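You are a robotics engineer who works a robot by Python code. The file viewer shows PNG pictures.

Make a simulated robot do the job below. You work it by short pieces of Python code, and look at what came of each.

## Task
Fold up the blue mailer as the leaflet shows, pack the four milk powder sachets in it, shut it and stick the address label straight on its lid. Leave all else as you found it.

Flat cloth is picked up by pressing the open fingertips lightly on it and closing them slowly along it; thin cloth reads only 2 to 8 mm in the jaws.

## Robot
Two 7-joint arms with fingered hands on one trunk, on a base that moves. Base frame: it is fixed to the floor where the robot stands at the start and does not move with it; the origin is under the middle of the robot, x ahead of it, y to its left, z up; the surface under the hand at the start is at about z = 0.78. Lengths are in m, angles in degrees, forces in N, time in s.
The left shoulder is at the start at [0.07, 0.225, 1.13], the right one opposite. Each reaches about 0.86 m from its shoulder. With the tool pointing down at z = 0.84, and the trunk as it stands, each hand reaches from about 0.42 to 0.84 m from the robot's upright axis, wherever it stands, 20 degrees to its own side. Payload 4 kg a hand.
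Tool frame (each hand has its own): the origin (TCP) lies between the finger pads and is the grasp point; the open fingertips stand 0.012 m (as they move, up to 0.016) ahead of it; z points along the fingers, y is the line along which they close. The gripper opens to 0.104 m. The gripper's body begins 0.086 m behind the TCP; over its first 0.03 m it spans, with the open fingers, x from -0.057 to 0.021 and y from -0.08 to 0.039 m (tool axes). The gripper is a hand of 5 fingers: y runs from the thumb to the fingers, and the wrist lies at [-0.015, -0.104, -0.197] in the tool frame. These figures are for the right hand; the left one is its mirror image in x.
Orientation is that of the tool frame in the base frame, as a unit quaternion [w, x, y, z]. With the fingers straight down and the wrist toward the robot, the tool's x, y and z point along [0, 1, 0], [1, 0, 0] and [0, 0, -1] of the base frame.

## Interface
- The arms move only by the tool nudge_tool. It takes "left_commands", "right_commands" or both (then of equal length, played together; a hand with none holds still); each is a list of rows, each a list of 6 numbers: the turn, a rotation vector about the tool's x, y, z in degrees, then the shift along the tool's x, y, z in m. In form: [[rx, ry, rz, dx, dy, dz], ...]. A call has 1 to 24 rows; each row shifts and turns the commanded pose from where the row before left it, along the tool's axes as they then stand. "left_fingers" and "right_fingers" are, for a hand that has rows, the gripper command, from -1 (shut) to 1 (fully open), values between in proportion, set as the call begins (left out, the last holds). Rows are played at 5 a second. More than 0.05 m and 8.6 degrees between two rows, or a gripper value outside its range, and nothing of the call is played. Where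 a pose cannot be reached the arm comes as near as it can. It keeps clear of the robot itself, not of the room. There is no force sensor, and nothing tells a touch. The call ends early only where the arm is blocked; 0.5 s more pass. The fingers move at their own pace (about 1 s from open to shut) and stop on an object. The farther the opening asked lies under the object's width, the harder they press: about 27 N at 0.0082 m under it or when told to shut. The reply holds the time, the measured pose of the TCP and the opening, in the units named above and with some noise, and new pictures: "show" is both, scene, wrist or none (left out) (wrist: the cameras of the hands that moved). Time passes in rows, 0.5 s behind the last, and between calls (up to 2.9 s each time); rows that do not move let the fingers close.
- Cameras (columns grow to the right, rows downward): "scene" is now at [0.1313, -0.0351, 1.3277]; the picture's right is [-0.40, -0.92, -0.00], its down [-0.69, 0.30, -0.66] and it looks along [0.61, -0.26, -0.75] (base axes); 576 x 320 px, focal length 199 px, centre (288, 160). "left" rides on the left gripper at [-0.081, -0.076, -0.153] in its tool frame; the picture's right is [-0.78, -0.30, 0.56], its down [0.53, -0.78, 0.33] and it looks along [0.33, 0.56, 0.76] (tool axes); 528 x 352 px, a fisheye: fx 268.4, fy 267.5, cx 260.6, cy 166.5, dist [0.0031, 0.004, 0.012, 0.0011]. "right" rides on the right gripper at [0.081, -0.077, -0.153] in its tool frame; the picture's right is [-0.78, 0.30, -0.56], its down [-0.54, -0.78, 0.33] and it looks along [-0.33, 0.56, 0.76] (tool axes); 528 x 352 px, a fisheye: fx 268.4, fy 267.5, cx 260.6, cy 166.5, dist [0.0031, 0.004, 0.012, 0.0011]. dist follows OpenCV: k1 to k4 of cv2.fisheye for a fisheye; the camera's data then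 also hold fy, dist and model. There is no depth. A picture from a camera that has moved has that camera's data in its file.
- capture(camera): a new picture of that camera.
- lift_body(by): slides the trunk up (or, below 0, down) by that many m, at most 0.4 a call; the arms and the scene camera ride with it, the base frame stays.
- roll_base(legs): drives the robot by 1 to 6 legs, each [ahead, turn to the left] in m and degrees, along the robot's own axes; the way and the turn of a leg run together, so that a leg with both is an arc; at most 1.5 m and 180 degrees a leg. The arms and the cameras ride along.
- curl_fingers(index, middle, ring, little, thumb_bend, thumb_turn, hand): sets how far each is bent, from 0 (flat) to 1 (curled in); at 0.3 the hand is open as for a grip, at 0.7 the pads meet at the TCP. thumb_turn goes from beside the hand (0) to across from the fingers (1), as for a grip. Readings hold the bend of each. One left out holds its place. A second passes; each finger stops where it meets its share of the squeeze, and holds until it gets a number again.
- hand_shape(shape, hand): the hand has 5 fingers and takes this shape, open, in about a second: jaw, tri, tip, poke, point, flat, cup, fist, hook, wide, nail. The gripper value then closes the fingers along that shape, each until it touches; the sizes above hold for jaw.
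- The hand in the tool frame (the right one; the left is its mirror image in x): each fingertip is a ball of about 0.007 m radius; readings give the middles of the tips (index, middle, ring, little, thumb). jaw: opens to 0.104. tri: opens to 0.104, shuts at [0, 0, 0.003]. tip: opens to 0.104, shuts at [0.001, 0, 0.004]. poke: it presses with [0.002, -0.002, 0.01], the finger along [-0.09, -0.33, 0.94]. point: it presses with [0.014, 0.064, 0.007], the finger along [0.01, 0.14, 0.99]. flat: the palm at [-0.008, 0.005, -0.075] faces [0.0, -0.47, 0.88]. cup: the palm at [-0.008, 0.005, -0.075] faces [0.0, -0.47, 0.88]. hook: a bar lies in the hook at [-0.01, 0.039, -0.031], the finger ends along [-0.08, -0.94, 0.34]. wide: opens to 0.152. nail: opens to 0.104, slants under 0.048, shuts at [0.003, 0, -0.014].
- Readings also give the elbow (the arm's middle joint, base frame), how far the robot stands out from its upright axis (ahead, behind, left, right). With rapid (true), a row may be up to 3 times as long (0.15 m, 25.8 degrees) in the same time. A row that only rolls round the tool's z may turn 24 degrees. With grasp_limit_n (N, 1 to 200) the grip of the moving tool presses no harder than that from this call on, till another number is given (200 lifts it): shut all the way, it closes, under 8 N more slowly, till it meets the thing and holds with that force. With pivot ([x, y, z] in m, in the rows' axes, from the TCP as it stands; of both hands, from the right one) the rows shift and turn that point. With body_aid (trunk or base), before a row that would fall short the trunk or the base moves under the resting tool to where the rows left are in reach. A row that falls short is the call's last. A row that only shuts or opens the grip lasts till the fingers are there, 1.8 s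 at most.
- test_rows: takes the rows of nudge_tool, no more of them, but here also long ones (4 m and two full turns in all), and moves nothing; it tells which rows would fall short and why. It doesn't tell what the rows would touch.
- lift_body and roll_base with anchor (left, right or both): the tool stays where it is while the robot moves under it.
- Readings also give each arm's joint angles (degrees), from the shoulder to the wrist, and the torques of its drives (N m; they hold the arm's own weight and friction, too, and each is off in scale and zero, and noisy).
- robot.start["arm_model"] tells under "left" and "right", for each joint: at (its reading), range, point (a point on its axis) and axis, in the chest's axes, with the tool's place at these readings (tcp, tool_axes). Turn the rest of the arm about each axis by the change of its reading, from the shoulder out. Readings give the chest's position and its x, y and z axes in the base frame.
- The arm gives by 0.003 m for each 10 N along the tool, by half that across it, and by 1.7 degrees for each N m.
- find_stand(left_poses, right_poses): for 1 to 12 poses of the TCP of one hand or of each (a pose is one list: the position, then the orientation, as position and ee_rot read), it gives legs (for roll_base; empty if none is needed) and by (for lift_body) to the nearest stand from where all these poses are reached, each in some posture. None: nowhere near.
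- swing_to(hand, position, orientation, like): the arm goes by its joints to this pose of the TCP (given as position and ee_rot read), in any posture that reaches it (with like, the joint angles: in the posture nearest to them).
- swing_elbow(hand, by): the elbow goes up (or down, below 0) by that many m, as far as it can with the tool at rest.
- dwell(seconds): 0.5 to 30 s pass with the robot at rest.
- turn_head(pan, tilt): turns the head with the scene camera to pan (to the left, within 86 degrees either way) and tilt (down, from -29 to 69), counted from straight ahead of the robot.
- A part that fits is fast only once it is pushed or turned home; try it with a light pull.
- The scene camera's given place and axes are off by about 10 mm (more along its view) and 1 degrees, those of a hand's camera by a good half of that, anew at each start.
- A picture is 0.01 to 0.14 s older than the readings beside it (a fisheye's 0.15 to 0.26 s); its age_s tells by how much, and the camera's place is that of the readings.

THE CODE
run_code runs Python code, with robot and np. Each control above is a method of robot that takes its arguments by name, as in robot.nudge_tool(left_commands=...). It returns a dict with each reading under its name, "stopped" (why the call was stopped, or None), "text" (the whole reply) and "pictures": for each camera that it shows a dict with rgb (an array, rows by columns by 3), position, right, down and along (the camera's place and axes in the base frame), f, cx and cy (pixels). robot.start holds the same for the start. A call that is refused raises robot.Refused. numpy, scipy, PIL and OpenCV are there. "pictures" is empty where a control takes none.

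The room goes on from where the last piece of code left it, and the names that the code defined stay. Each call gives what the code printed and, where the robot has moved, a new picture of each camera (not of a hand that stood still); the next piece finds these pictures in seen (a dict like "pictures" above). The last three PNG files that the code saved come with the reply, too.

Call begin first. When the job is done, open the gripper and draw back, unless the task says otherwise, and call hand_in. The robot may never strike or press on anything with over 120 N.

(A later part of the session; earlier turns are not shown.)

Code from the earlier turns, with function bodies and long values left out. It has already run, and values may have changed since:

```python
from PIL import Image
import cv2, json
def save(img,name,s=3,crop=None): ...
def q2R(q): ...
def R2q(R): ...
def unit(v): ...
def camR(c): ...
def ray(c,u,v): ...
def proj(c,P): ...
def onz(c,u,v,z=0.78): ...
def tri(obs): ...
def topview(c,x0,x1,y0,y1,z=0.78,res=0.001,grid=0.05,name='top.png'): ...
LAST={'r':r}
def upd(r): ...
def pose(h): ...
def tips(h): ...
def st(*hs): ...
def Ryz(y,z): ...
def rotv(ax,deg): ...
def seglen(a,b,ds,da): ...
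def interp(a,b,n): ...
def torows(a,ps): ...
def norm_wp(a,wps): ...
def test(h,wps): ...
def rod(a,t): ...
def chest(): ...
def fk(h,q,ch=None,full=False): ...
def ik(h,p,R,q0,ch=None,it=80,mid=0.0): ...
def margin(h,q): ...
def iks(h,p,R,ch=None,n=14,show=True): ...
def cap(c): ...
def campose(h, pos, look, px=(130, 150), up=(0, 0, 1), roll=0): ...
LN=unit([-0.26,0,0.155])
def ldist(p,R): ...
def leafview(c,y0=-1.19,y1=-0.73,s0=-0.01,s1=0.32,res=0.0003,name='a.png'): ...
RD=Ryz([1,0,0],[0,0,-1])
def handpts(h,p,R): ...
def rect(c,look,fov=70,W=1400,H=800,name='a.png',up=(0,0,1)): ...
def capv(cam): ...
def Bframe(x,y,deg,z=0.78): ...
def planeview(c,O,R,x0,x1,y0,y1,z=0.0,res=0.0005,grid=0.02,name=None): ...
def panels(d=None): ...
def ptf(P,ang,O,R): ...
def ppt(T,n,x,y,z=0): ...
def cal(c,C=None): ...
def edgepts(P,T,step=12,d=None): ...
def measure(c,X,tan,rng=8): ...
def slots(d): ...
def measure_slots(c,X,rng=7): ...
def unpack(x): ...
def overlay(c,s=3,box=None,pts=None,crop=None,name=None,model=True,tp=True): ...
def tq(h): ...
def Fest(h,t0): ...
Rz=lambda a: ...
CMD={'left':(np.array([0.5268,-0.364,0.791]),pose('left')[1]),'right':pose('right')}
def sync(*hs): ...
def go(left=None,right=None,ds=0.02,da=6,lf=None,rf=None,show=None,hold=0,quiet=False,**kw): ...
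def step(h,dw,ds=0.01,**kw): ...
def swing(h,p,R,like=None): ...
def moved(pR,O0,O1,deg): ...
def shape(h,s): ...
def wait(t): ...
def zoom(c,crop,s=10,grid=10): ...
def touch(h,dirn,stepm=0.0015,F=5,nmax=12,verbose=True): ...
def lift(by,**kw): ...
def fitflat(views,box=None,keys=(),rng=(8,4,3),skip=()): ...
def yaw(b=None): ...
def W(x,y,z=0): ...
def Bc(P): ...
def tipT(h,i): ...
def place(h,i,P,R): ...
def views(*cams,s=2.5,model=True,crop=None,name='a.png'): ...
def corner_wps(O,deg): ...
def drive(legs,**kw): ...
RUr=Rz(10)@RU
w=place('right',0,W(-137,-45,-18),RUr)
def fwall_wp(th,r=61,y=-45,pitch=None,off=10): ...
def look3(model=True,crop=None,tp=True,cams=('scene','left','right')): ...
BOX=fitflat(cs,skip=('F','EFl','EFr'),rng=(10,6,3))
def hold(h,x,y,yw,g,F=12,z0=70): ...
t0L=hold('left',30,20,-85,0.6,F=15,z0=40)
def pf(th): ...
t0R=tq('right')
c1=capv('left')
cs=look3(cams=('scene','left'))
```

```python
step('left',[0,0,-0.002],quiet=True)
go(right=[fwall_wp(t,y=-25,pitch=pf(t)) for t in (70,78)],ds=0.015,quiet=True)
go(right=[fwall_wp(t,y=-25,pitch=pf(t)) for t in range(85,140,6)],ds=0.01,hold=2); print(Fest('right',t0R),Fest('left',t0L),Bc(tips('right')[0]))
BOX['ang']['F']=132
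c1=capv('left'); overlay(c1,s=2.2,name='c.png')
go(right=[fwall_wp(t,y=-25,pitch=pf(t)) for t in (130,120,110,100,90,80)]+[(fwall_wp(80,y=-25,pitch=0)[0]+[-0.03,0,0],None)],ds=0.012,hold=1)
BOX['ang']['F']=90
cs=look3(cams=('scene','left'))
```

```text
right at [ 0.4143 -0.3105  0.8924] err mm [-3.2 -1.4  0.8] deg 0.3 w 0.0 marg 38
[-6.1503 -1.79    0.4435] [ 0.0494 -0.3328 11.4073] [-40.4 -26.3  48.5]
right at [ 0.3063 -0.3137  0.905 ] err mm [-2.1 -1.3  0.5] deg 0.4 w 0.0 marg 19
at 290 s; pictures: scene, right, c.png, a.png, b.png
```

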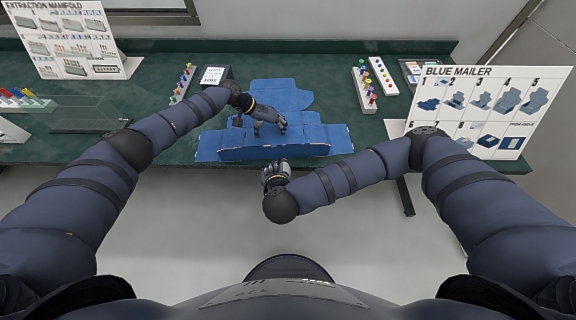

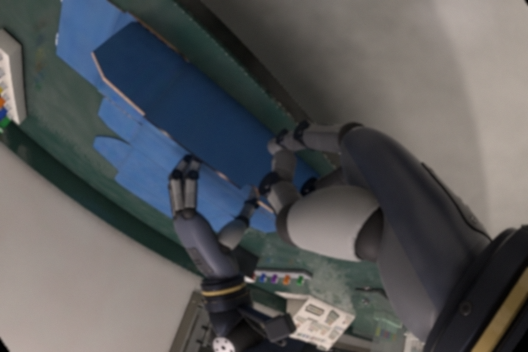

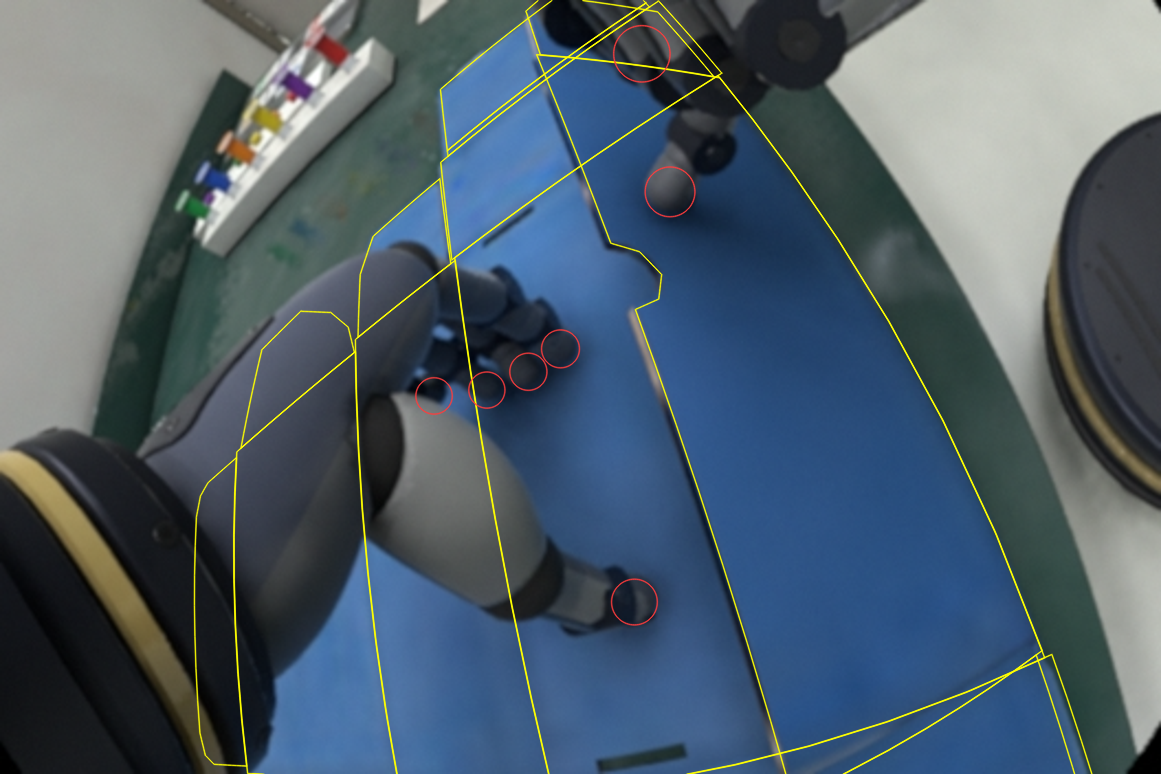

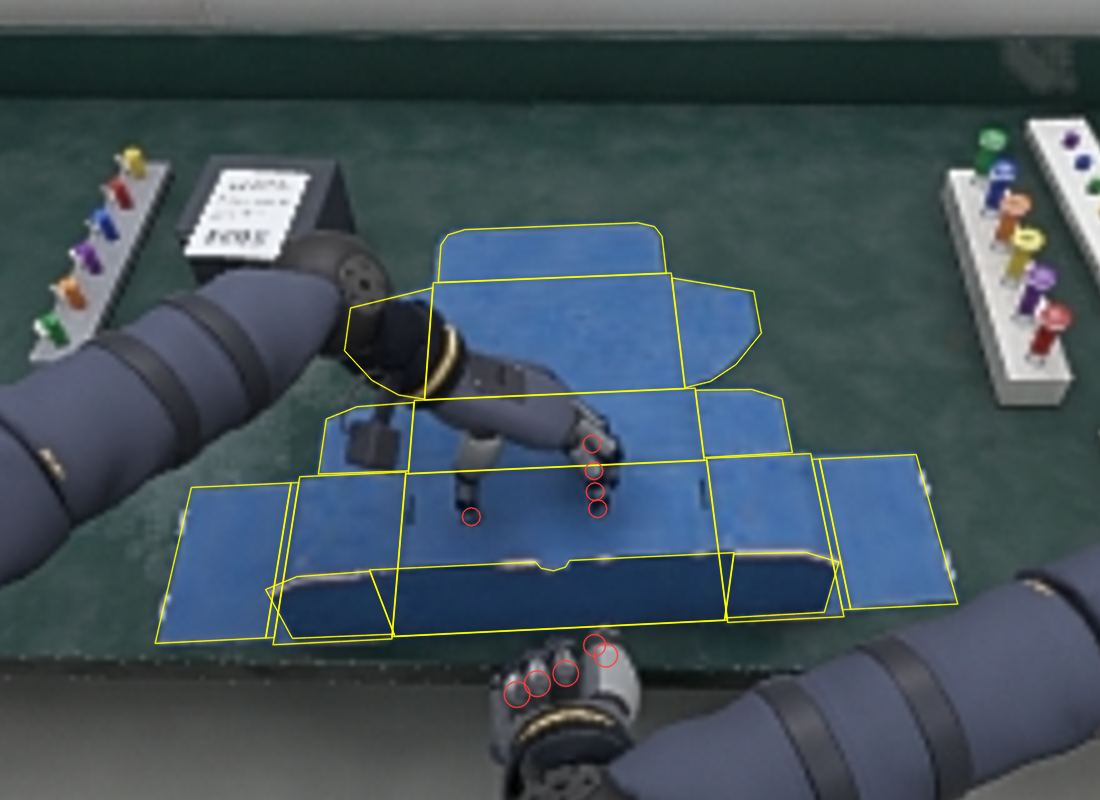

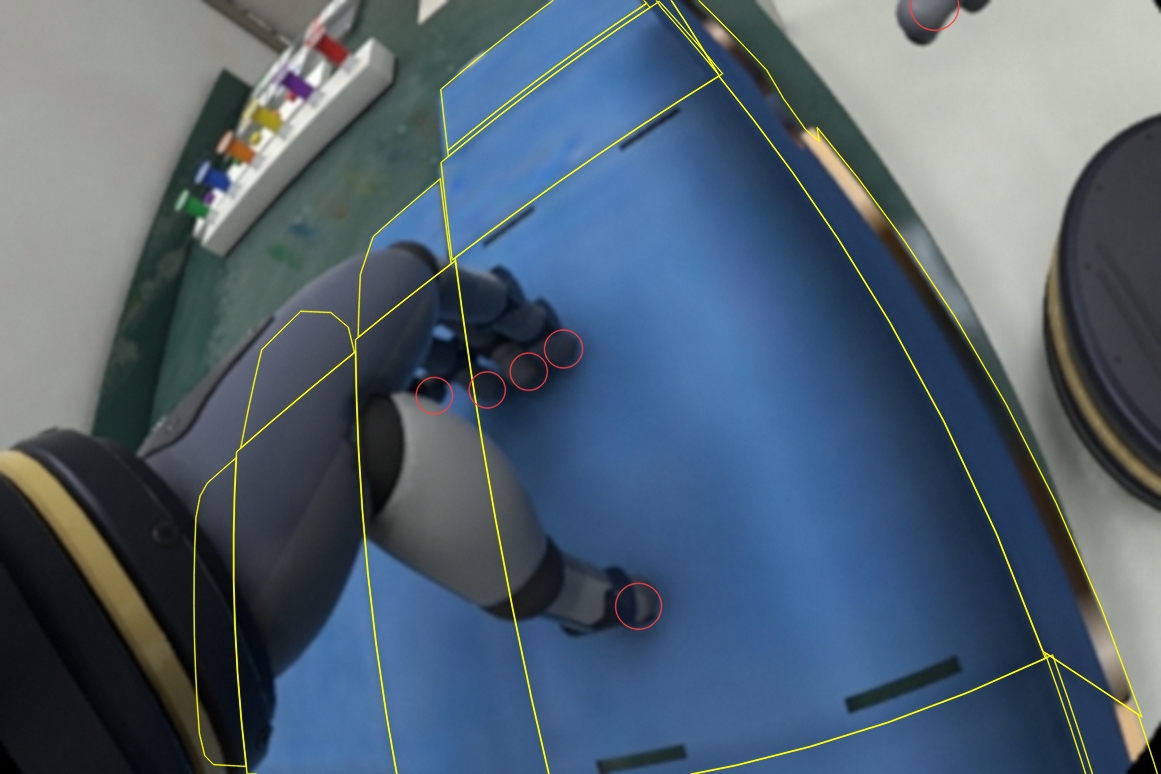

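```python
BOX['ang']['F']=92
TIPSH={'point':[[0.0143,0.0624,0.0003],[-0.0095,-0.0064,-0.0571],[-0.0255,-0.0094,-0.0622],[-0.037,-0.0095,-0.0669],[0.0182,0.0301,-0.0275]],
 'flat':[[0.0117,0.0962,-0.0246],[-0.0111,0.106,-0.0191],[-0.0338,0.0988,-0.0242],[-0.0541,0.0761,-0.0359],[0.0414,0.0564,-0.0471]],
 'hook':[[0.0078,0.0331,-0.0165],[-0.0116,0.0376,-0.0095],[-0.0278,0.0309,-0.0149],[-0.0468,0.0208,-0.0306],[0.0493,0.0475,-0.041]]}
def shapetips(s,g=1):
    if s in TIPSH: return np.array(TIPSH[s])
    o=0.007+0.026*(g+1); T=np.array([[0.006,o,0.004],[-0.011,o,0.004],[-0.028,o,0],[-0.043,o,-0.015],[0,-o-0.001,0.003]])
    if s in('tri','tip'): T[2:4]=np.array(TIPSH['point'])[2:4]
    if s=='tip': T[1]=TIPSH['point'][1]
    return T
MCP=np.array([[0.008,0.028,-0.080],[-0.011,0.030,-0.080],[-0.029,0.027,-0.082],[-0.046,0.018,-0.088],[0.006,-0.032,-0.098]])
L1=[0.047,0.050,0.047,0.040,0.052]; L2=[0.044,0.048,0.045,0.038,0.058]
def handsph(h,T=None):
    m=np.array([1 if h=='right' else -1,1,1.]); T=np.array(LAST['r'][h+'_fingertips'])*m if T is None else np.array(T)
    S=[];N=[]
    def add(n,p,r): S.append(np.r_[np.array(p)*m,r]); N.append(n)
    for i,n in enumerate(['idx','mid','rng','lit','thb']):
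        a,b=MCP[i],T[i]; d=np.linalg.norm(b-a); u=(b-a)/d; l1=L1[i]; l2=L2[i]*(1 if d>0.075 else 0.9); l2=max(l2,d-l1+1e-5)
        x=(d*d+l1*l1-l2*l2)/(2*d); hh=np.sqrt(max(l1*l1-x*x,0))
        v=np.array([0,u[2],-u[1]]) if i<4 else np.array([0,-u[2],u[1]]); v=unit(v)
        if i==4 and b[1]>0.02: v=unit(v+[0.6,0,0])
        j=a+u*x+v*hh; k=(j*0.42+b*0.58); k=k+v*min(hh*0.25,0.008)
        add(n+'_tip',b,0.0075); add(n+'_d',k,0.0085); add(n+'_d',(k+j)/2,0.008); add(n+'_p',j,0.009 if i<4 else 0.011)
        for t in (0.33,0.66,1): add(n+'_p',j+(a-j)*t,0.0095 if i<4 else 0.014)
    for t in (0.15,0.45,0.75,1):
        for x in (0.007,-0.017,-0.041): add('palm',[x,0.025-0.07*t,-0.083-0.038*t],0.016)
    add('cuff',[-0.015,-0.062,-0.141],0.037); add('wrist',[-0.015,-0.104,-0.197],0.044)
    add('cam',[0.085,-0.083,-0.162],0.026); add('cam',[0.045,-0.09,-0.175],0.012)
    return np.array(S),N
def polydist(Q,poly):
    # Q: n x 3 in the panel frame (m), mid-plane z=-0.0015
    A=np.array(poly)/1000; B=np.roll(A,-1,0); E=B-A; q=Q[:,None,:2]-A
    t=np.clip((q*E).sum(-1)/(E*E).sum(-1),0,1); d2=np.linalg.norm(q-t[...,None]*E,axis=-1).min(1)
    y=Q[:,1,None]; x=Q[:,0,None]; cr=((A[:,1]>y)!=(B[:,1]>y))&(x<E[:,0]*(y-A[:,1])/np.where(abs(E[:,1])<1e-12,1e-12,E[:,1])+A[:,0])
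    d2[cr.sum(1)%2==1]=0
    return np.hypot(d2,np.maximum(abs(Q[:,2]+0.0015)-0.0015,0))
ENV={'table':([0.33,-1.22,0.74],[1.06,2,0.780]),'rack':([0.58,-0.81,0.78],[0.88,-0.655,0.865]),'disp':([0.68,-0.08,0.78],[0.87,0.045,0.87]),'strip':([0.62,0.12,0.78],[0.92,0.17,0.82]),'tank':([0.46,0.27,0.78],[0.58,0.6,0.90]),'wall':([1.03,-2,0],[1.2,2,2.5])}
def envdist(Q):
    D={n:np.linalg.norm(np.maximum(np.maximum(np.array(a)-Q,Q-np.array(b)),0),axis=1) for n,(a,b) in ENV.items()}
    U=unit([0.155,0,0.26]); q=Q-[0.36,0,0.78]; s=q@U; D['leaflet']=np.sqrt((q@LN)**2+np.maximum(np.maximum(-s,s-0.305),0)**2+np.maximum(Q[:,1]+0.728,0)**2)
    return D
def wsph(h,p,R,T=None,q=None):
    S,N=handsph(h,T); Q=np.c_[p+S[:,:3]@R.T,S[:,3]]
    if q is not None:
        pts=fk(h,q,None,True)[2]; Q=np.vstack([Q,[np.r_[pts[5]+(pts[3]-pts[5])*t,0.042+0.012*t] for t in np.linspace(0.15,1,7)]]); N=N+['arm']*7
    return Q,N
def clear(h,p,R,T=None,box=None,q=None,ign=(),other=None,top=3,P=None):
    box=box or BOX; Q,N=wsph(h,p,R,T,q); P=P or panels(); TT=ptf(P,box['ang'],box['O'],box['R']); D=envdist(Q[:,:3])
    for n in P: D[n]=polydist((Q[:,:3]-TT[n][1])@TT[n][0],P[n][3])
    if other is not None: D['other']=(np.linalg.norm(Q[:,None,:3]-other[None,:,:3],axis=-1)-other[None,:,3]).min(1)
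    out=[]
    for n,d in D.items():
        d=d-Q[:,3]
        for pat,nn in ign:
            if nn=='*' or n==nn: d=np.where([pat in k for k in N],9,d)
        i=d.argmin(); out.append((round(float(d[i]*1000),1),n,N[i]))
    return sorted(out)[:top]
def drawsph(c,Qs,s=4,crop=None,name='a.png'):
    c=cal(c); im=overlay(c,s=s,tp=False)
    for Q in Qs:
        for k in Q:
            if (k[:3]-c['position'])@c['along']>0.03:
                u=(proj(c,k[:3])+0.5)*s-0.5; cv2.circle(im,tuple(u.astype(int)),int(k[3]*c['f']/((k[:3]-c['position'])@c['along'])*s),(255,80,80),1,cv2.LINE_AA)
    if crop: im=im[crop[1]*s:crop[3]*s,crop[0]*s:crop[2]*s]
    Image.fromarray(im).save(name)
def cursph(h): return wsph(h,*pose(h),q=LAST['r'][h+'_joint angles'])[0]
drawsph(cs[0],[cursph('left'),cursph('right')],s=6,crop=(150,70,390,240))
drawsph(seen['right']|{'cam':'right'},[cursph('left')],s=6,crop=(130,140,330,352),name='b.png')
print(clear('left',*pose('left')),clear('right',*pose('right')))
```

```text
[(-1.5, 'base', 'idx_tip'), (1.9, 'table', 'idx_tip'), (11.0, 'B', 'rng_tip')] [(44.3, 'F', 'idx_tip'), (59.2, 'table', 'idx_tip'), (72.2, 'base', 'idx_tip')]
at 290 s; pictures: a.png, b.png
```

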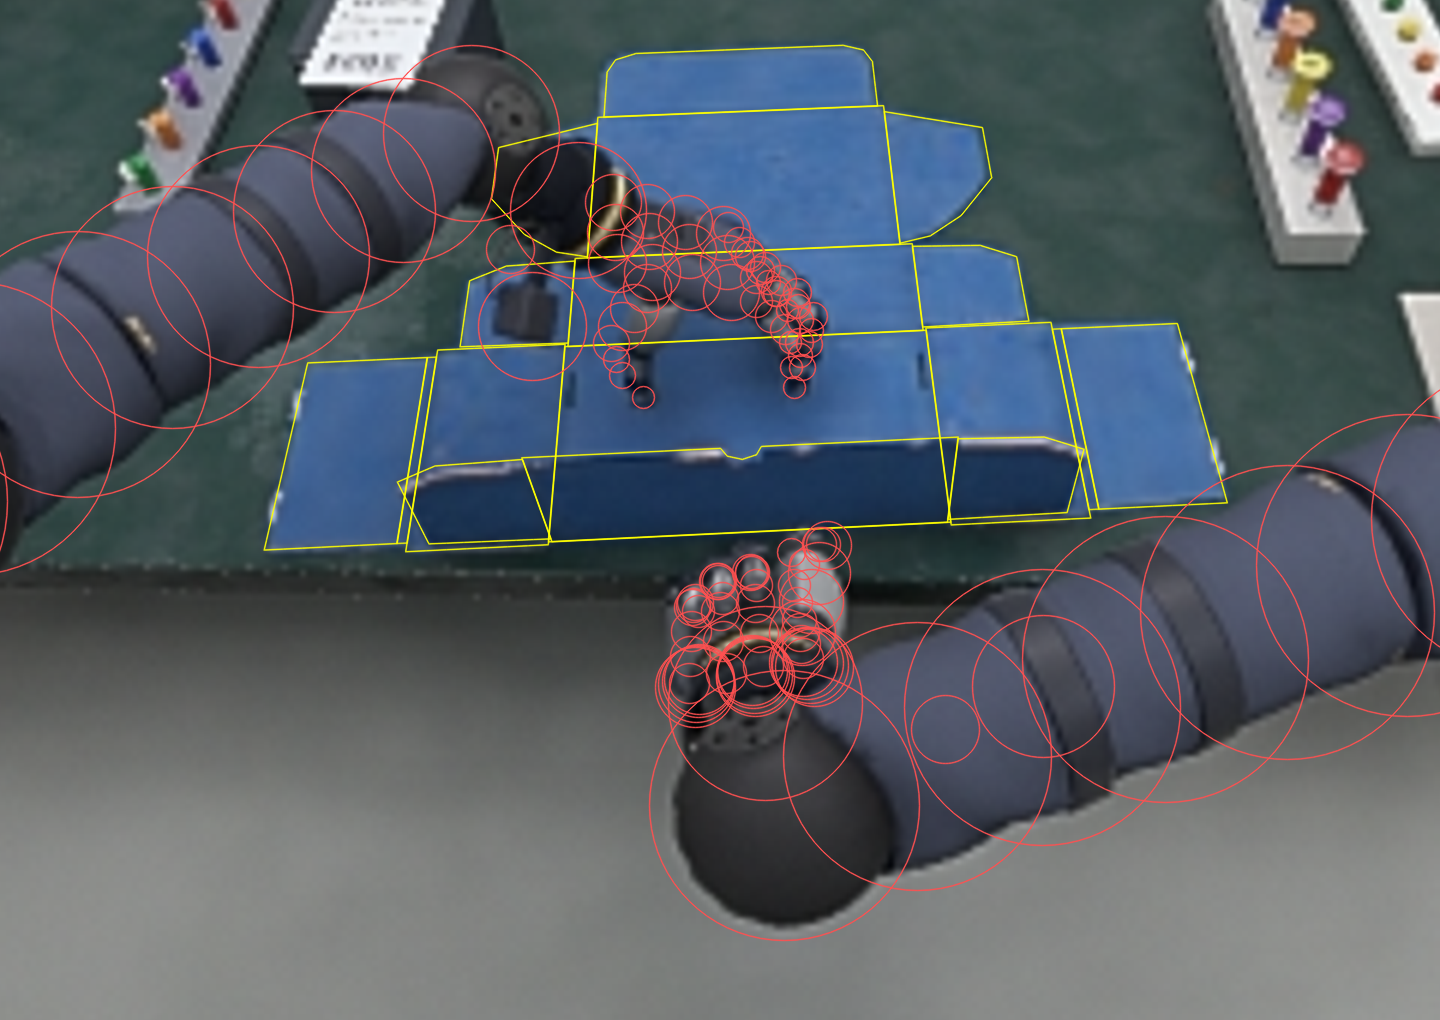

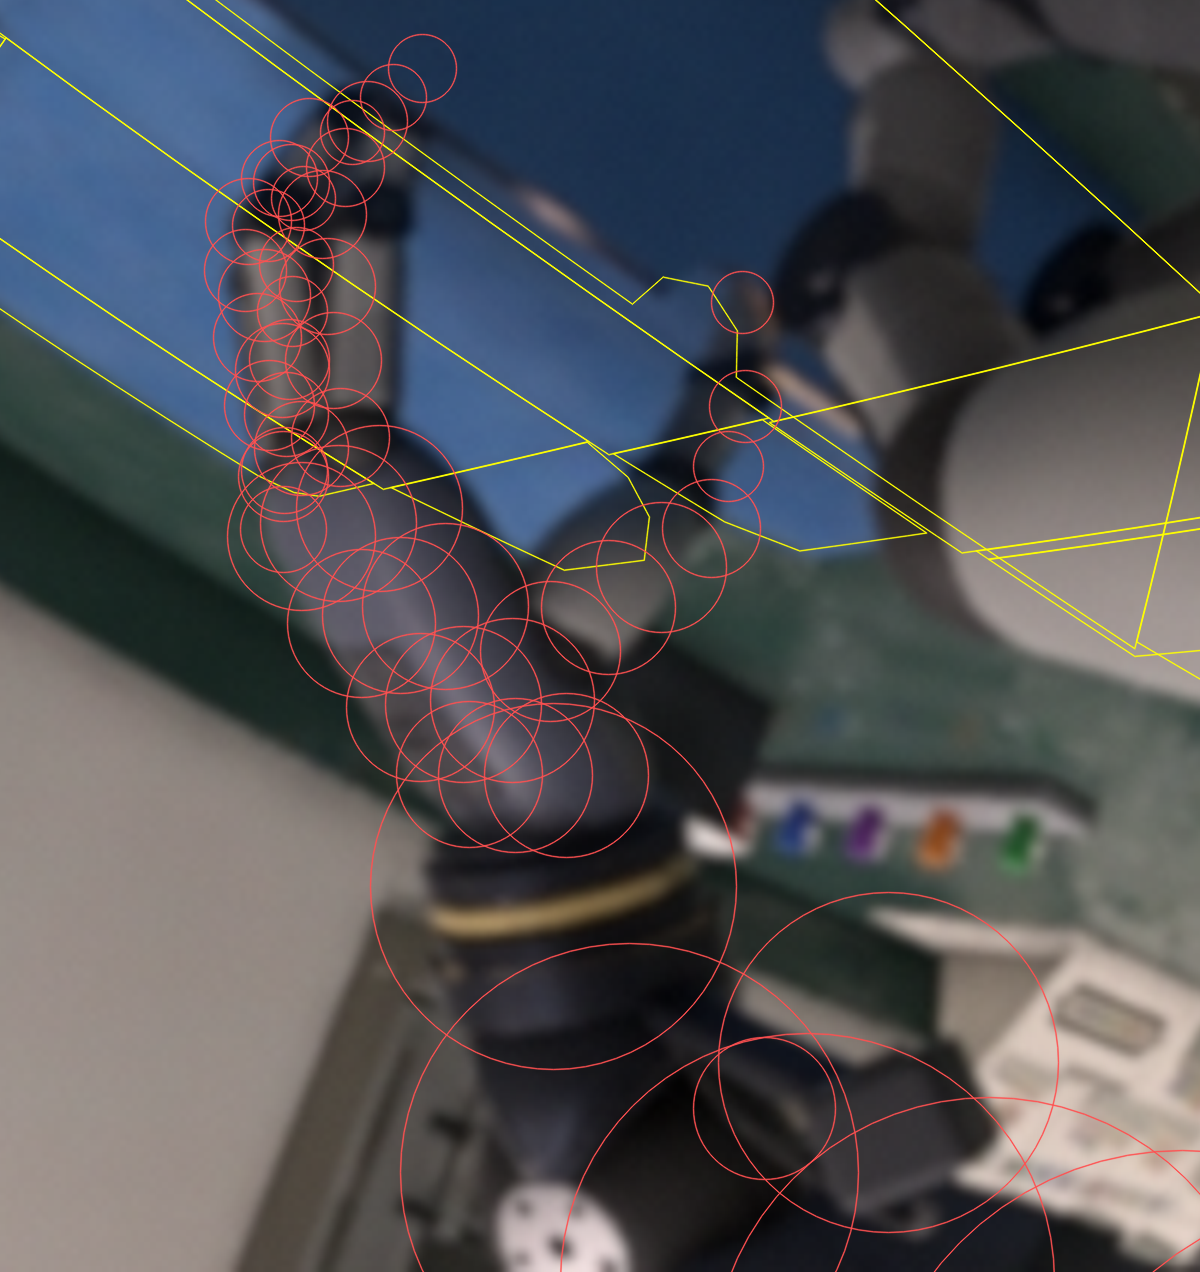

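```python
_hs=handsph
def handsph(h,T=None):
    S,N=_hs(h,T)
    for i,n in enumerate(N):
        if n=='cuff': S[i,3]=0.032
        if n=='wrist': S[i,3]=0.040
        if n=='cam' and S[i,3]>0.02: S[i,3]=0.023
    return S,N
def about(pR,P,ax,deg):
    Rr=rotv(ax,deg); return (P+Rr@(pR[0]-P),Rr@pR[1])
def tilted(box,phi):
    P=box['O']+box['R']@[0.0765,0,-0.0015]; O,R=about((box['O'],box['R']),P,box['R'][:,1],phi); a=dict(box['ang']); a['B']=phi; return dict(O=O,R=R,ang=a)
def track(h,wps,q=None):
    q=np.array(LAST['r'][h+'_joint angles'] if q is None else q); out=[]
    for p,R in wps:
        q,e=ik(h,p,R,q,it=40,mid=0.1); out.append((q,e))
    return out
B0=BOX; BOX=dict(O=np.array([0.41,-0.29,0.7834]),R=Rz(0),ang={'F':92})
g0=(W(-76,-10,62),BOX['R']@RD)
for hy,yw,g in ((130,-90,1),(120,-105,1),(110,-115,1)):
    Rh=Rz(yw)@RD; TL=shapetips('jaw',g); ph=W(76.5+30,hy-59,8)-Rh@(TL[0]*[-1,1,1]); 
    ql=iks('left',ph,Rh,show=False,n=6); print(hy,yw,Bc(ph),[margin('left',q).__round__() for q in ql])
    QL=wsph('left',ph,Rh,TL,ql[0] if ql else None)[0]
    for phi in (30,45,60):
        b=tilted(BOX,phi); w=about(g0,W(76.5,0,-1.5),BOX['R'][:,1],phi)
        print('  ',phi,clear('left',ph,Rh,TL,b,ign=[('_tip','B'),('_tip','table'),('_tip','EBl'),('_d','B'),('_d','table')],top=2),clear('right',*w,shapetips('tri',-1),b,other=QL,ign=[('_tip','F'),('_d','F')],top=2))
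print([(q.round(0),round(e,4)) for q,e in track('right',[about(g0,W(76.5,0,-1.5),BOX['R'][:,1],phi) for phi in (0,20,40,60)],q=[53,55,-60,120,38,-86,67])])
BOX=B0
```

```text
130 -90 [112.5 130.   12. ] []
   30 [(14.1, 'L', 'rng_tip'), (22.9, 'base', 'idx_tip')] [(16.3, 'F', 'rng_p'), (50.5, 'base', 'idx_tip')]
   45 [(10.6, 'EFl', 'cam'), (14.5, 'L', 'rng_tip')] [(16.3, 'F', 'rng_p'), (50.5, 'base', 'idx_tip')]
   60 [(9.2, 'EFl', 'cam'), (14.8, 'L', 'rng_tip')] [(16.3, 'F', 'rng_p'), (50.5, 'base', 'idx_tip')]
120 -105 [127.6 116.4  12. ] []
   30 [(15.0, 'L', 'rng_tip'), (22.9, 'base', 'idx_tip')] [(16.3, 'F', 'rng_p'), (50.5, 'base', 'idx_tip')]
   45 [(15.4, 'L', 'rng_tip'), (22.6, 'base', 'idx_tip')] [(16.3, 'F', 'rng_p'), (50.5, 'base', 'idx_tip')]
   60 [(9.2, 'EFl', 'cam'), (15.8, 'L', 'rng_tip')] [(16.3, 'F', 'rng_p'), (50.5, 'base', 'idx_tip')]
110 -115 [136.9 101.9  12. ] []
   30 [(12.5, 'Dl', 'thb_tip'), (16.8, 'L', 'rng_tip')] [(16.3, 'F', 'rng_p'), (50.5, 'base', 'idx_tip')]
   45 [(12.9, 'Dl', 'thb_tip'), (17.2, 'L', 'rng_tip')] [(16.3, 'F', 'rng_p'), (50.5, 'base', 'idx_tip')]
   60 [(13.2, 'Dl', 'thb_tip'), (17.5, 'L', 'rng_tip')] [(16.3, 'F', 'rng_p'), (50.5, 'base', 'idx_tip')]
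[(array([ 54.,  12., -80., 102.,  19., -93.,  81.]), np.float64(0.0)), (array([ 70.,  10., -79.,  86.,  53., -91.,  73.]), np.float64(0.0)), (array([ 81.,  -2., -82.,  49.,  80., -92.,  50.]), np.float64(0.0)), (array([  83.,  -11.,  -79.,   19.,   86., -103.,   33.]), np.float64(0.0636))]
at 290 s; pictures: none, as the robot has not moved
```

```python
go(left=[(CMD['left'][0]+[0,0,0.1],None),([0.44,-0.08,0.98],Rz(-60)@RD)],ds=0.025,hold=1)
go(right=[(CMD['right'][0]+[-0.02,0,0.05],None),([0.33,-0.42,1.0],Rz(90)@RD),([0.33,-0.45,0.98],RD)],ds=0.025,hold=1); st()
shape('right','tri'); go(right=[None],rf=-0.1,hold=4,quiet=True)
drive([[0.11,0]])
cs=views('scene','left','right'); BOX=fitflat(cs,skip=('F','EFl','EFr')); look3(); print(LAST['r']['right_fingertips'])
```

```text
left at [ 0.4384 -0.0815  0.9811] err mm [-1.6 -1.5  1.1] deg 0.5 w 0.0834 marg 49
right at [ 0.3283 -0.4515  0.9819] err mm [-1.7 -1.5  1.9] deg 0.3 w 0.0 marg 3
left p [ 0.4383 -0.0814  0.9809] y [ 0.49 -0.87  0.  ] z [ 0. -0. -1.] w 0.0834 q [73.2, 55.5, -68.8, 85.0, 101.3, -65.4, -36.8] elb [0.1127, 0.1402, 1.1492]
right p [ 0.3283 -0.4515  0.9819] y [ 1. -0.  0.] z [ 0.  0. -1.] w 0.0 q [45.4, 26.9, -44.7, 127.4, 26.7, -111.6, 56.5] elb [0.149, -0.706, 0.9996]
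[-0.0347, -0.3497, 0.6] [-0.0364, -0.3456, 1.1982]
fit [ 0.4374 -0.2968  0.7834] yaw 3.7 {'F': 92.0} n [88, 77, 76] med 0.28
[[0.0088, 0.03, 0.0042], [-0.008, 0.0303, 0.0036], [-0.024, -0.0069, -0.0554], [-0.0372, -0.0073, -0.0621], [0.0005, -0.0324, 0.0032]]
at 308 s; pictures: scene, right, left, a.png, b.png, c.png
```

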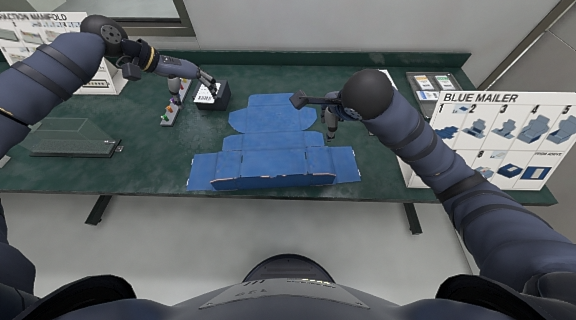

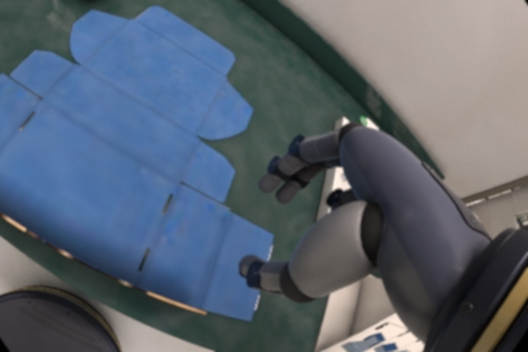

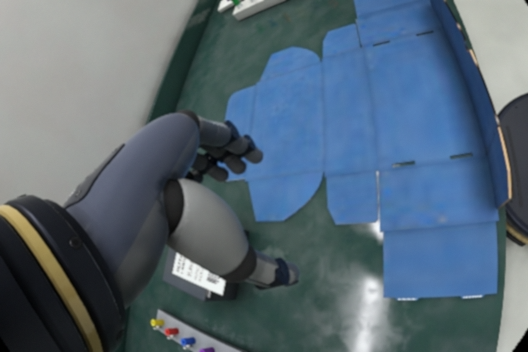

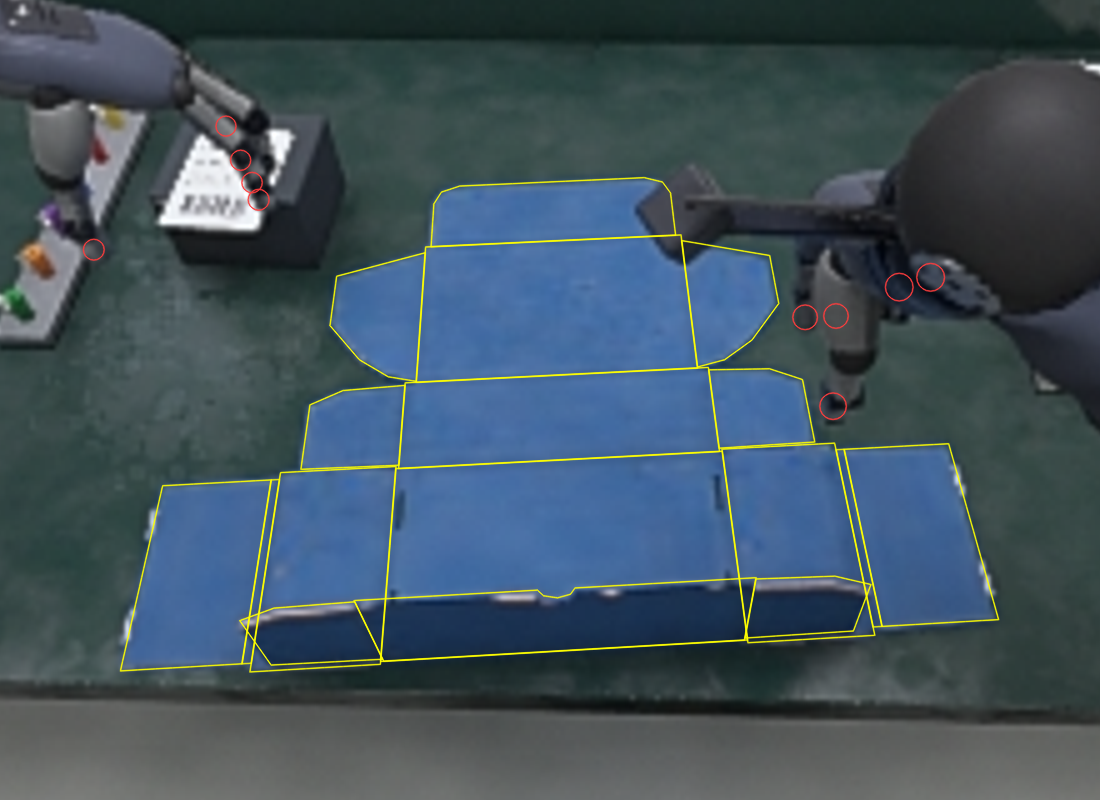

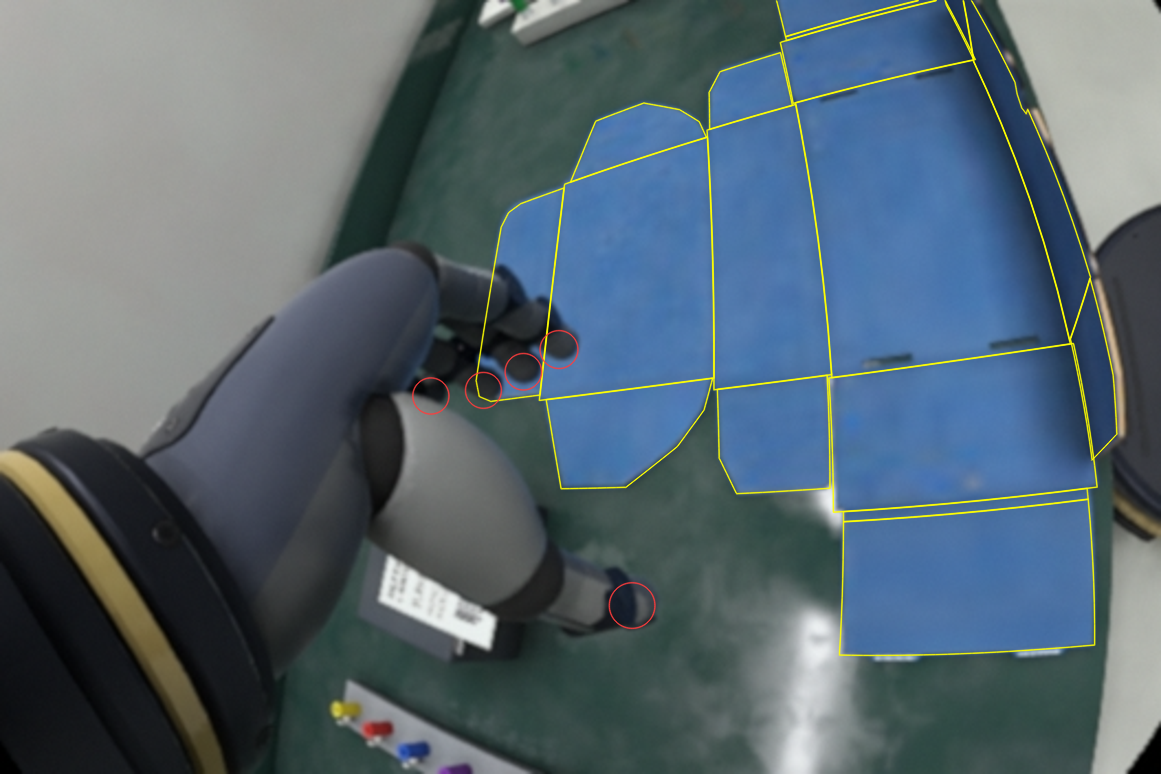

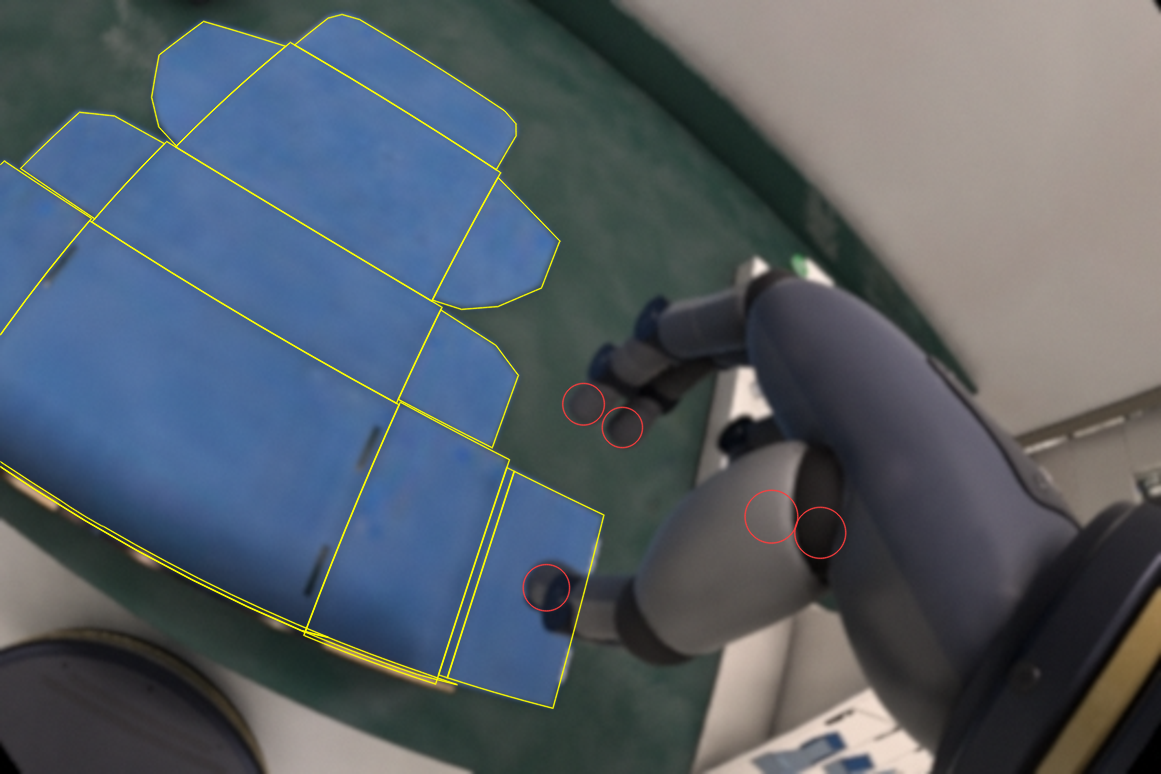

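```python
BOX['ang']['F']=90
upd(robot.swing_elbow(hand='right',by=0.08)); st('right')
gA=(W(-78,-25,62),BOX['R']@RD)
Bt=dict(O=np.array([0.41,-0.30,0.7834]),R=Rz(0),ang={'F':90})
def rel(pR,b0,b1):
    Rr=b1['R']@b0['R'].T; return (b1['O']+Rr@(pR[0]-b0['O']),Rr@pR[1])
gB=rel(gA,BOX,Bt)
wps=[(gA[0]+[0,0,0.07],gA[1]),gA,gB]+[rel(gB,Bt,tilted(Bt,f)) for f in (15,30,45,60)]
print(test('right',wps))
for q,e in track('right',wps): print(q.round(0),round(e,4))
Rh=Rz(-105)@RD; ph=Bt['O']+np.array([0.1065,0.061,0.008])-Rh@(shapetips('jaw',1)[0]*[-1,1,1]); print(test('left',[(ph+[0,0,0.06],Rh),(ph-[0,0,0.008],Rh)]))
print(track('left',[(ph+[0,0,0.06],Rh),(ph-[0,0,0.008],Rh)]))
```

```text
right p [ 0.442  -0.4499  0.981 ] y [1.   0.01 0.  ] z [ 0.  0. -1.] w 0.0468 q [61.9, 37.1, -63.5, 127.4, 39.2, -101.6, 72.5] elb [0.2796, -0.7545, 1.076]
every row is in reach
right fingertips at the last pose, as now bent (base frame): [[0.476, -0.317, 0.919], [0.476, -0.333, 0.919], [0.509, -0.349, 0.981], [0.514, -0.362, 0.985], [0.446, -0.325, 0.974]]
[  69.   17.  -90.  126.   33. -104.   98.] 0.0
[ 64.  18. -98. 121.  24. -97.  99.] 0.0
[  63.   15. -100.  124.   24. -103.  106.] 0.0
[ 75.  17. -95. 117.  52. -93. 101.] 0.0
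[ 84.  17. -94. 103.  76. -86.  87.] 0.0
[ 87.  13. -94.  82.  95. -88.  69.] 0.0
[ 85.   2. -93.  50. 106. -99.  49.] 0.0
every row is in reach
left fingertips at the last pose, as now bent (base frame): [[0.52, -0.227, 0.783], [0.536, -0.233, 0.783], [0.552, -0.237, 0.788], [0.566, -0.242, 0.803], [0.55, -0.135, 0.785]]
[(array([ 64.9082,  31.8586, -69.378 ,  62.8238, 104.9099, -79.4917, -82.3512]), np.float64(1.4399316135792514e-07)), (array([ 58.6736,  27.3004, -66.657 ,  54.1169, 100.8344, -77.2054, -89.6939]), np.float64(1.9302917627922412e-07))]
at 309 s; pictures: scene
```

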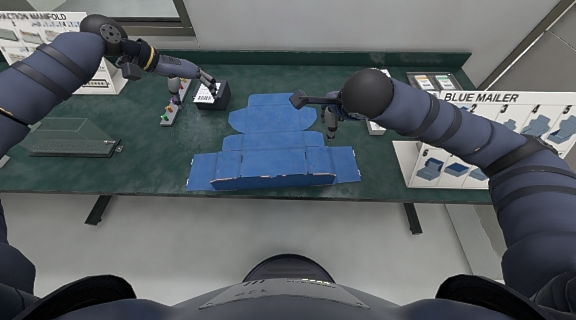

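```python
sync('right')
go(right=[(gA[0]+[0,0,0.07],gA[1]),gA],hold=1)
go(right=[None],rf=-1,hold=5,grasp_limit_n=15); print(Bc(tips('right'))[[0,1,4]])
t0R=tq('right')
go(right=[gB],ds=0.006,da=1.5,hold=1); print(Fest('right',t0R))
BOX=Bt; cs=views('scene','left','right'); BOX=fitflat(cs,skip=('F','EFl','EFr')); cs=look3(cams=('scene','right'))
```

```text
right at [ 0.3605 -0.3245  0.843 ] err mm [-0.6  2.2 -2.4] deg 0.3 w 0.0468 marg 14
right at [ 0.3604 -0.3243  0.8433] err mm [-0.7  2.4 -2.1] deg 0.1 w 0.0001 marg 14
[[-74.5 -14.8  57.1]
 [-74.6 -31.1  56.5]
 [-88.  -22.9  57.7]]
right at [ 0.3311 -0.3242  0.8444] err mm [-0.9  0.8 -1. ] deg 0.3 w 0.0001 marg 7
[ 0.6555 -0.1202  0.3862]
fit [ 0.4122 -0.2973  0.7834] yaw 0.7 {'F': 90.0} n [89, 76, 30] med 0.38
at 316 s; pictures: scene, right, a.png, b.png
```

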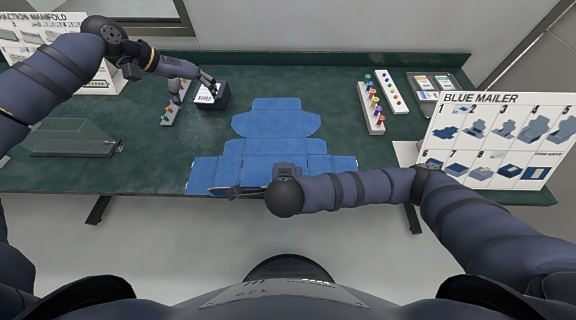

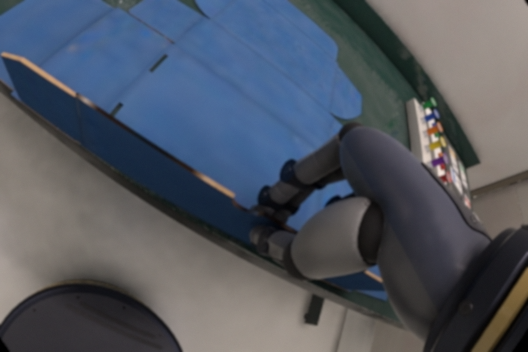

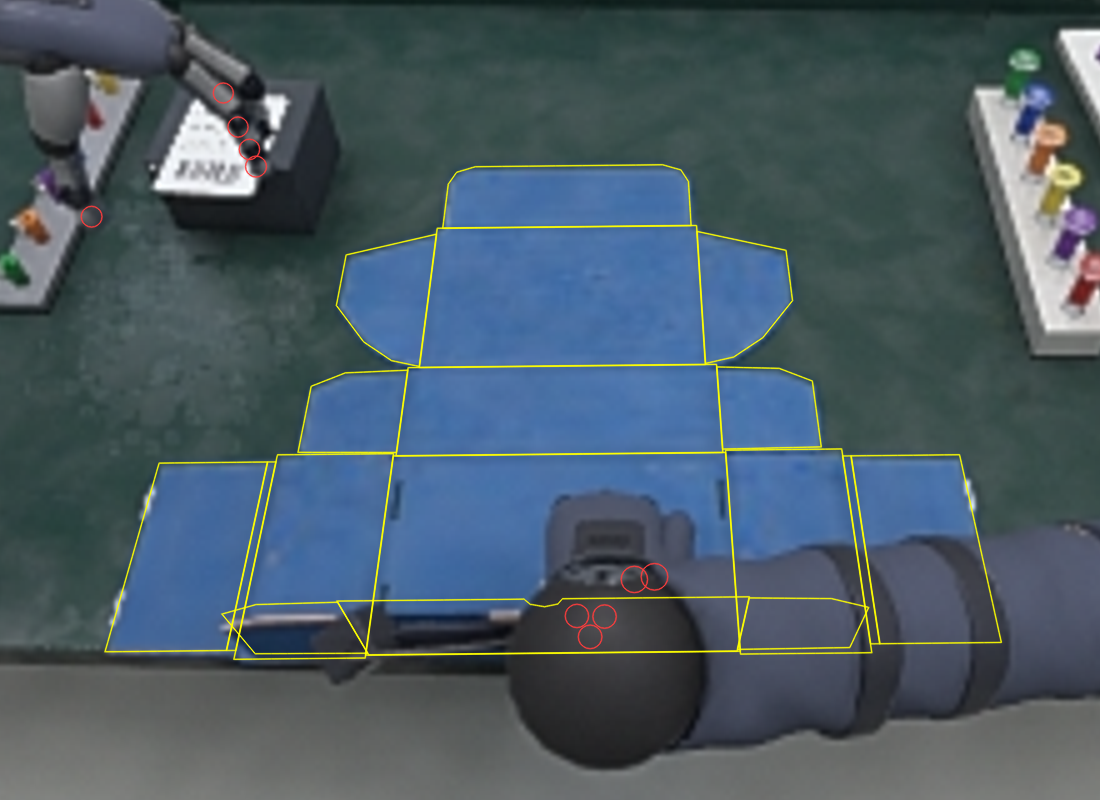

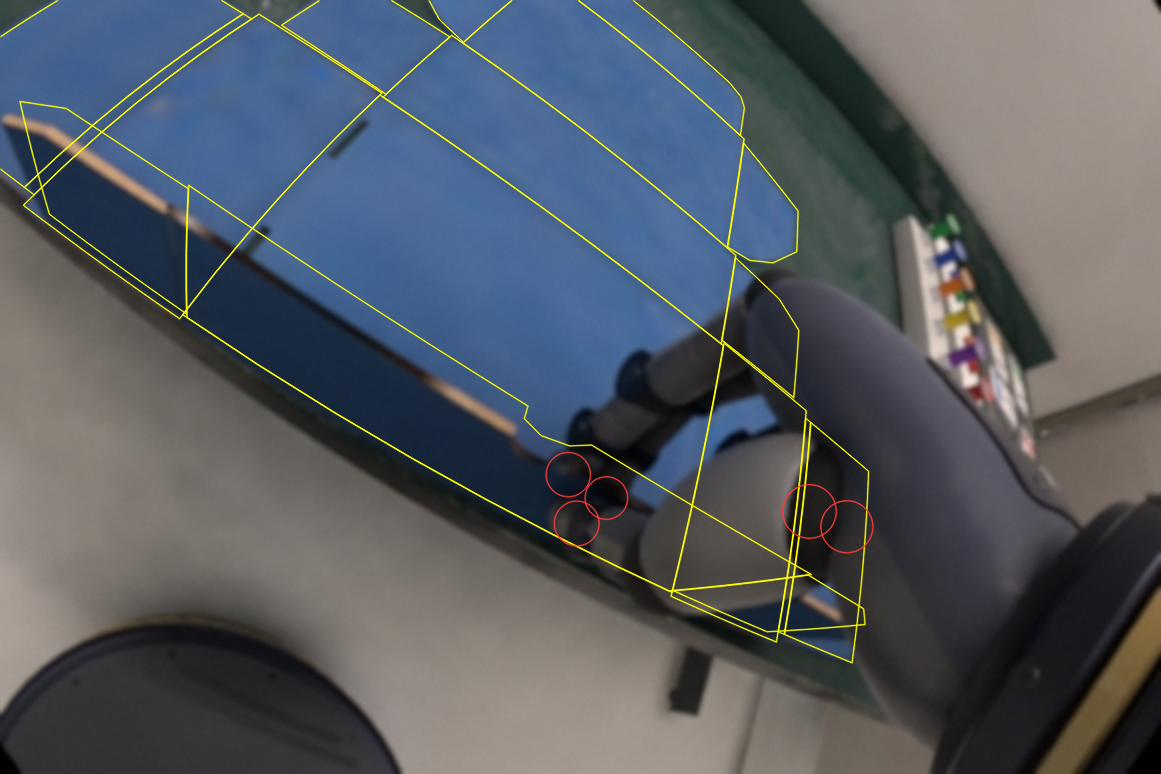

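```python
step('right',[0.004,0,0],quiet=True)
go(left=[None],lf=1,hold=3,quiet=True)
Rh=BOX['R']@Rz(-105)@RD; wh=place('left',0,W(76.5+27,55,14),Rh)
go(left=[(wh[0]+[0,0,0.08],Rh),wh],hold=1); t0L=touch('left',[0,0,-1],0.003,F=13); print(Bc(tips('left')))
BOX0=dict(BOX); g0=CMD['right']; t0R=tq('right')
def tiltwp(f): return rel(g0,BOX0,tilted(BOX0,f))
for f in (30,45,60): print(f,clear('left',*pose('left'),box=tilted(BOX0,f),ign=[('_tip','B'),('_tip','table'),('_tip','EBl'),('_d','B'),('_d','table')]))
go(right=[tiltwp(f) for f in range(3,31,3)],hold=1); print(Fest('right',t0R),Fest('left',t0L))
BOX=tilted(BOX0,30); cs=look3()
```

```text
left at [ 0.536  -0.1861  0.8013] err mm [ 0.1 -0.5  0.6] deg 0.2 w 0.0972 marg 40
  [ 0.5369 -0.1867  0.7973] lag -0.4 [-0.3  0.8 -0.9] tipz [0.7939 0.7928 0.7973 0.8159 0.7965]
  [ 0.5367 -0.1864  0.7945] lag -0.2 [0.5 1.2 1. ] tipz [0.7912 0.7901 0.7947 0.8133 0.7936]
  [ 0.5365 -0.1857  0.7947] lag 3.0 [0.  1.1 3.7] tipz [0.7916 0.7905 0.7951 0.8138 0.7936]
  [ 0.5357 -0.1866  0.7934] lag 4.7 [0.4 1.6 7.3] tipz [0.7908 0.791  0.7944 0.8131 0.7918]
  [ 0.5369 -0.1851  0.7927] lag 7.0 [ 0.9  3.2 14.2] tipz [0.7906 0.7899 0.7943 0.8131 0.7905]
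[[105.   55.2   7.2]
 [122.2  51.1   6.5]
 [138.8  46.7  10.9]
 [153.4  44.8  29.7]
 [140.4 169.    7.1]]
30 [(15.0, 'L', 'rng_tip'), (21.2, 'base', 'idx_tip'), (24.3, 'EBl', 'thb_d')]
45 [(15.3, 'L', 'rng_tip'), (21.0, 'base', 'idx_tip'), (24.5, 'EBl', 'thb_d')]
60 [(5.0, 'EFl', 'cam'), (15.7, 'L', 'rng_tip'), (20.8, 'base', 'idx_tip')]
right at [ 0.3853 -0.3252  0.9137] err mm [-2.9 -0.8  0.3] deg 0.2 w 0.0001 marg 12
[-1.7552  3.4085 -9.5177] [ 0.7234  2.4649 13.9955]
at 331 s; pictures: scene, right, left, a.png, b.png, c.png
```

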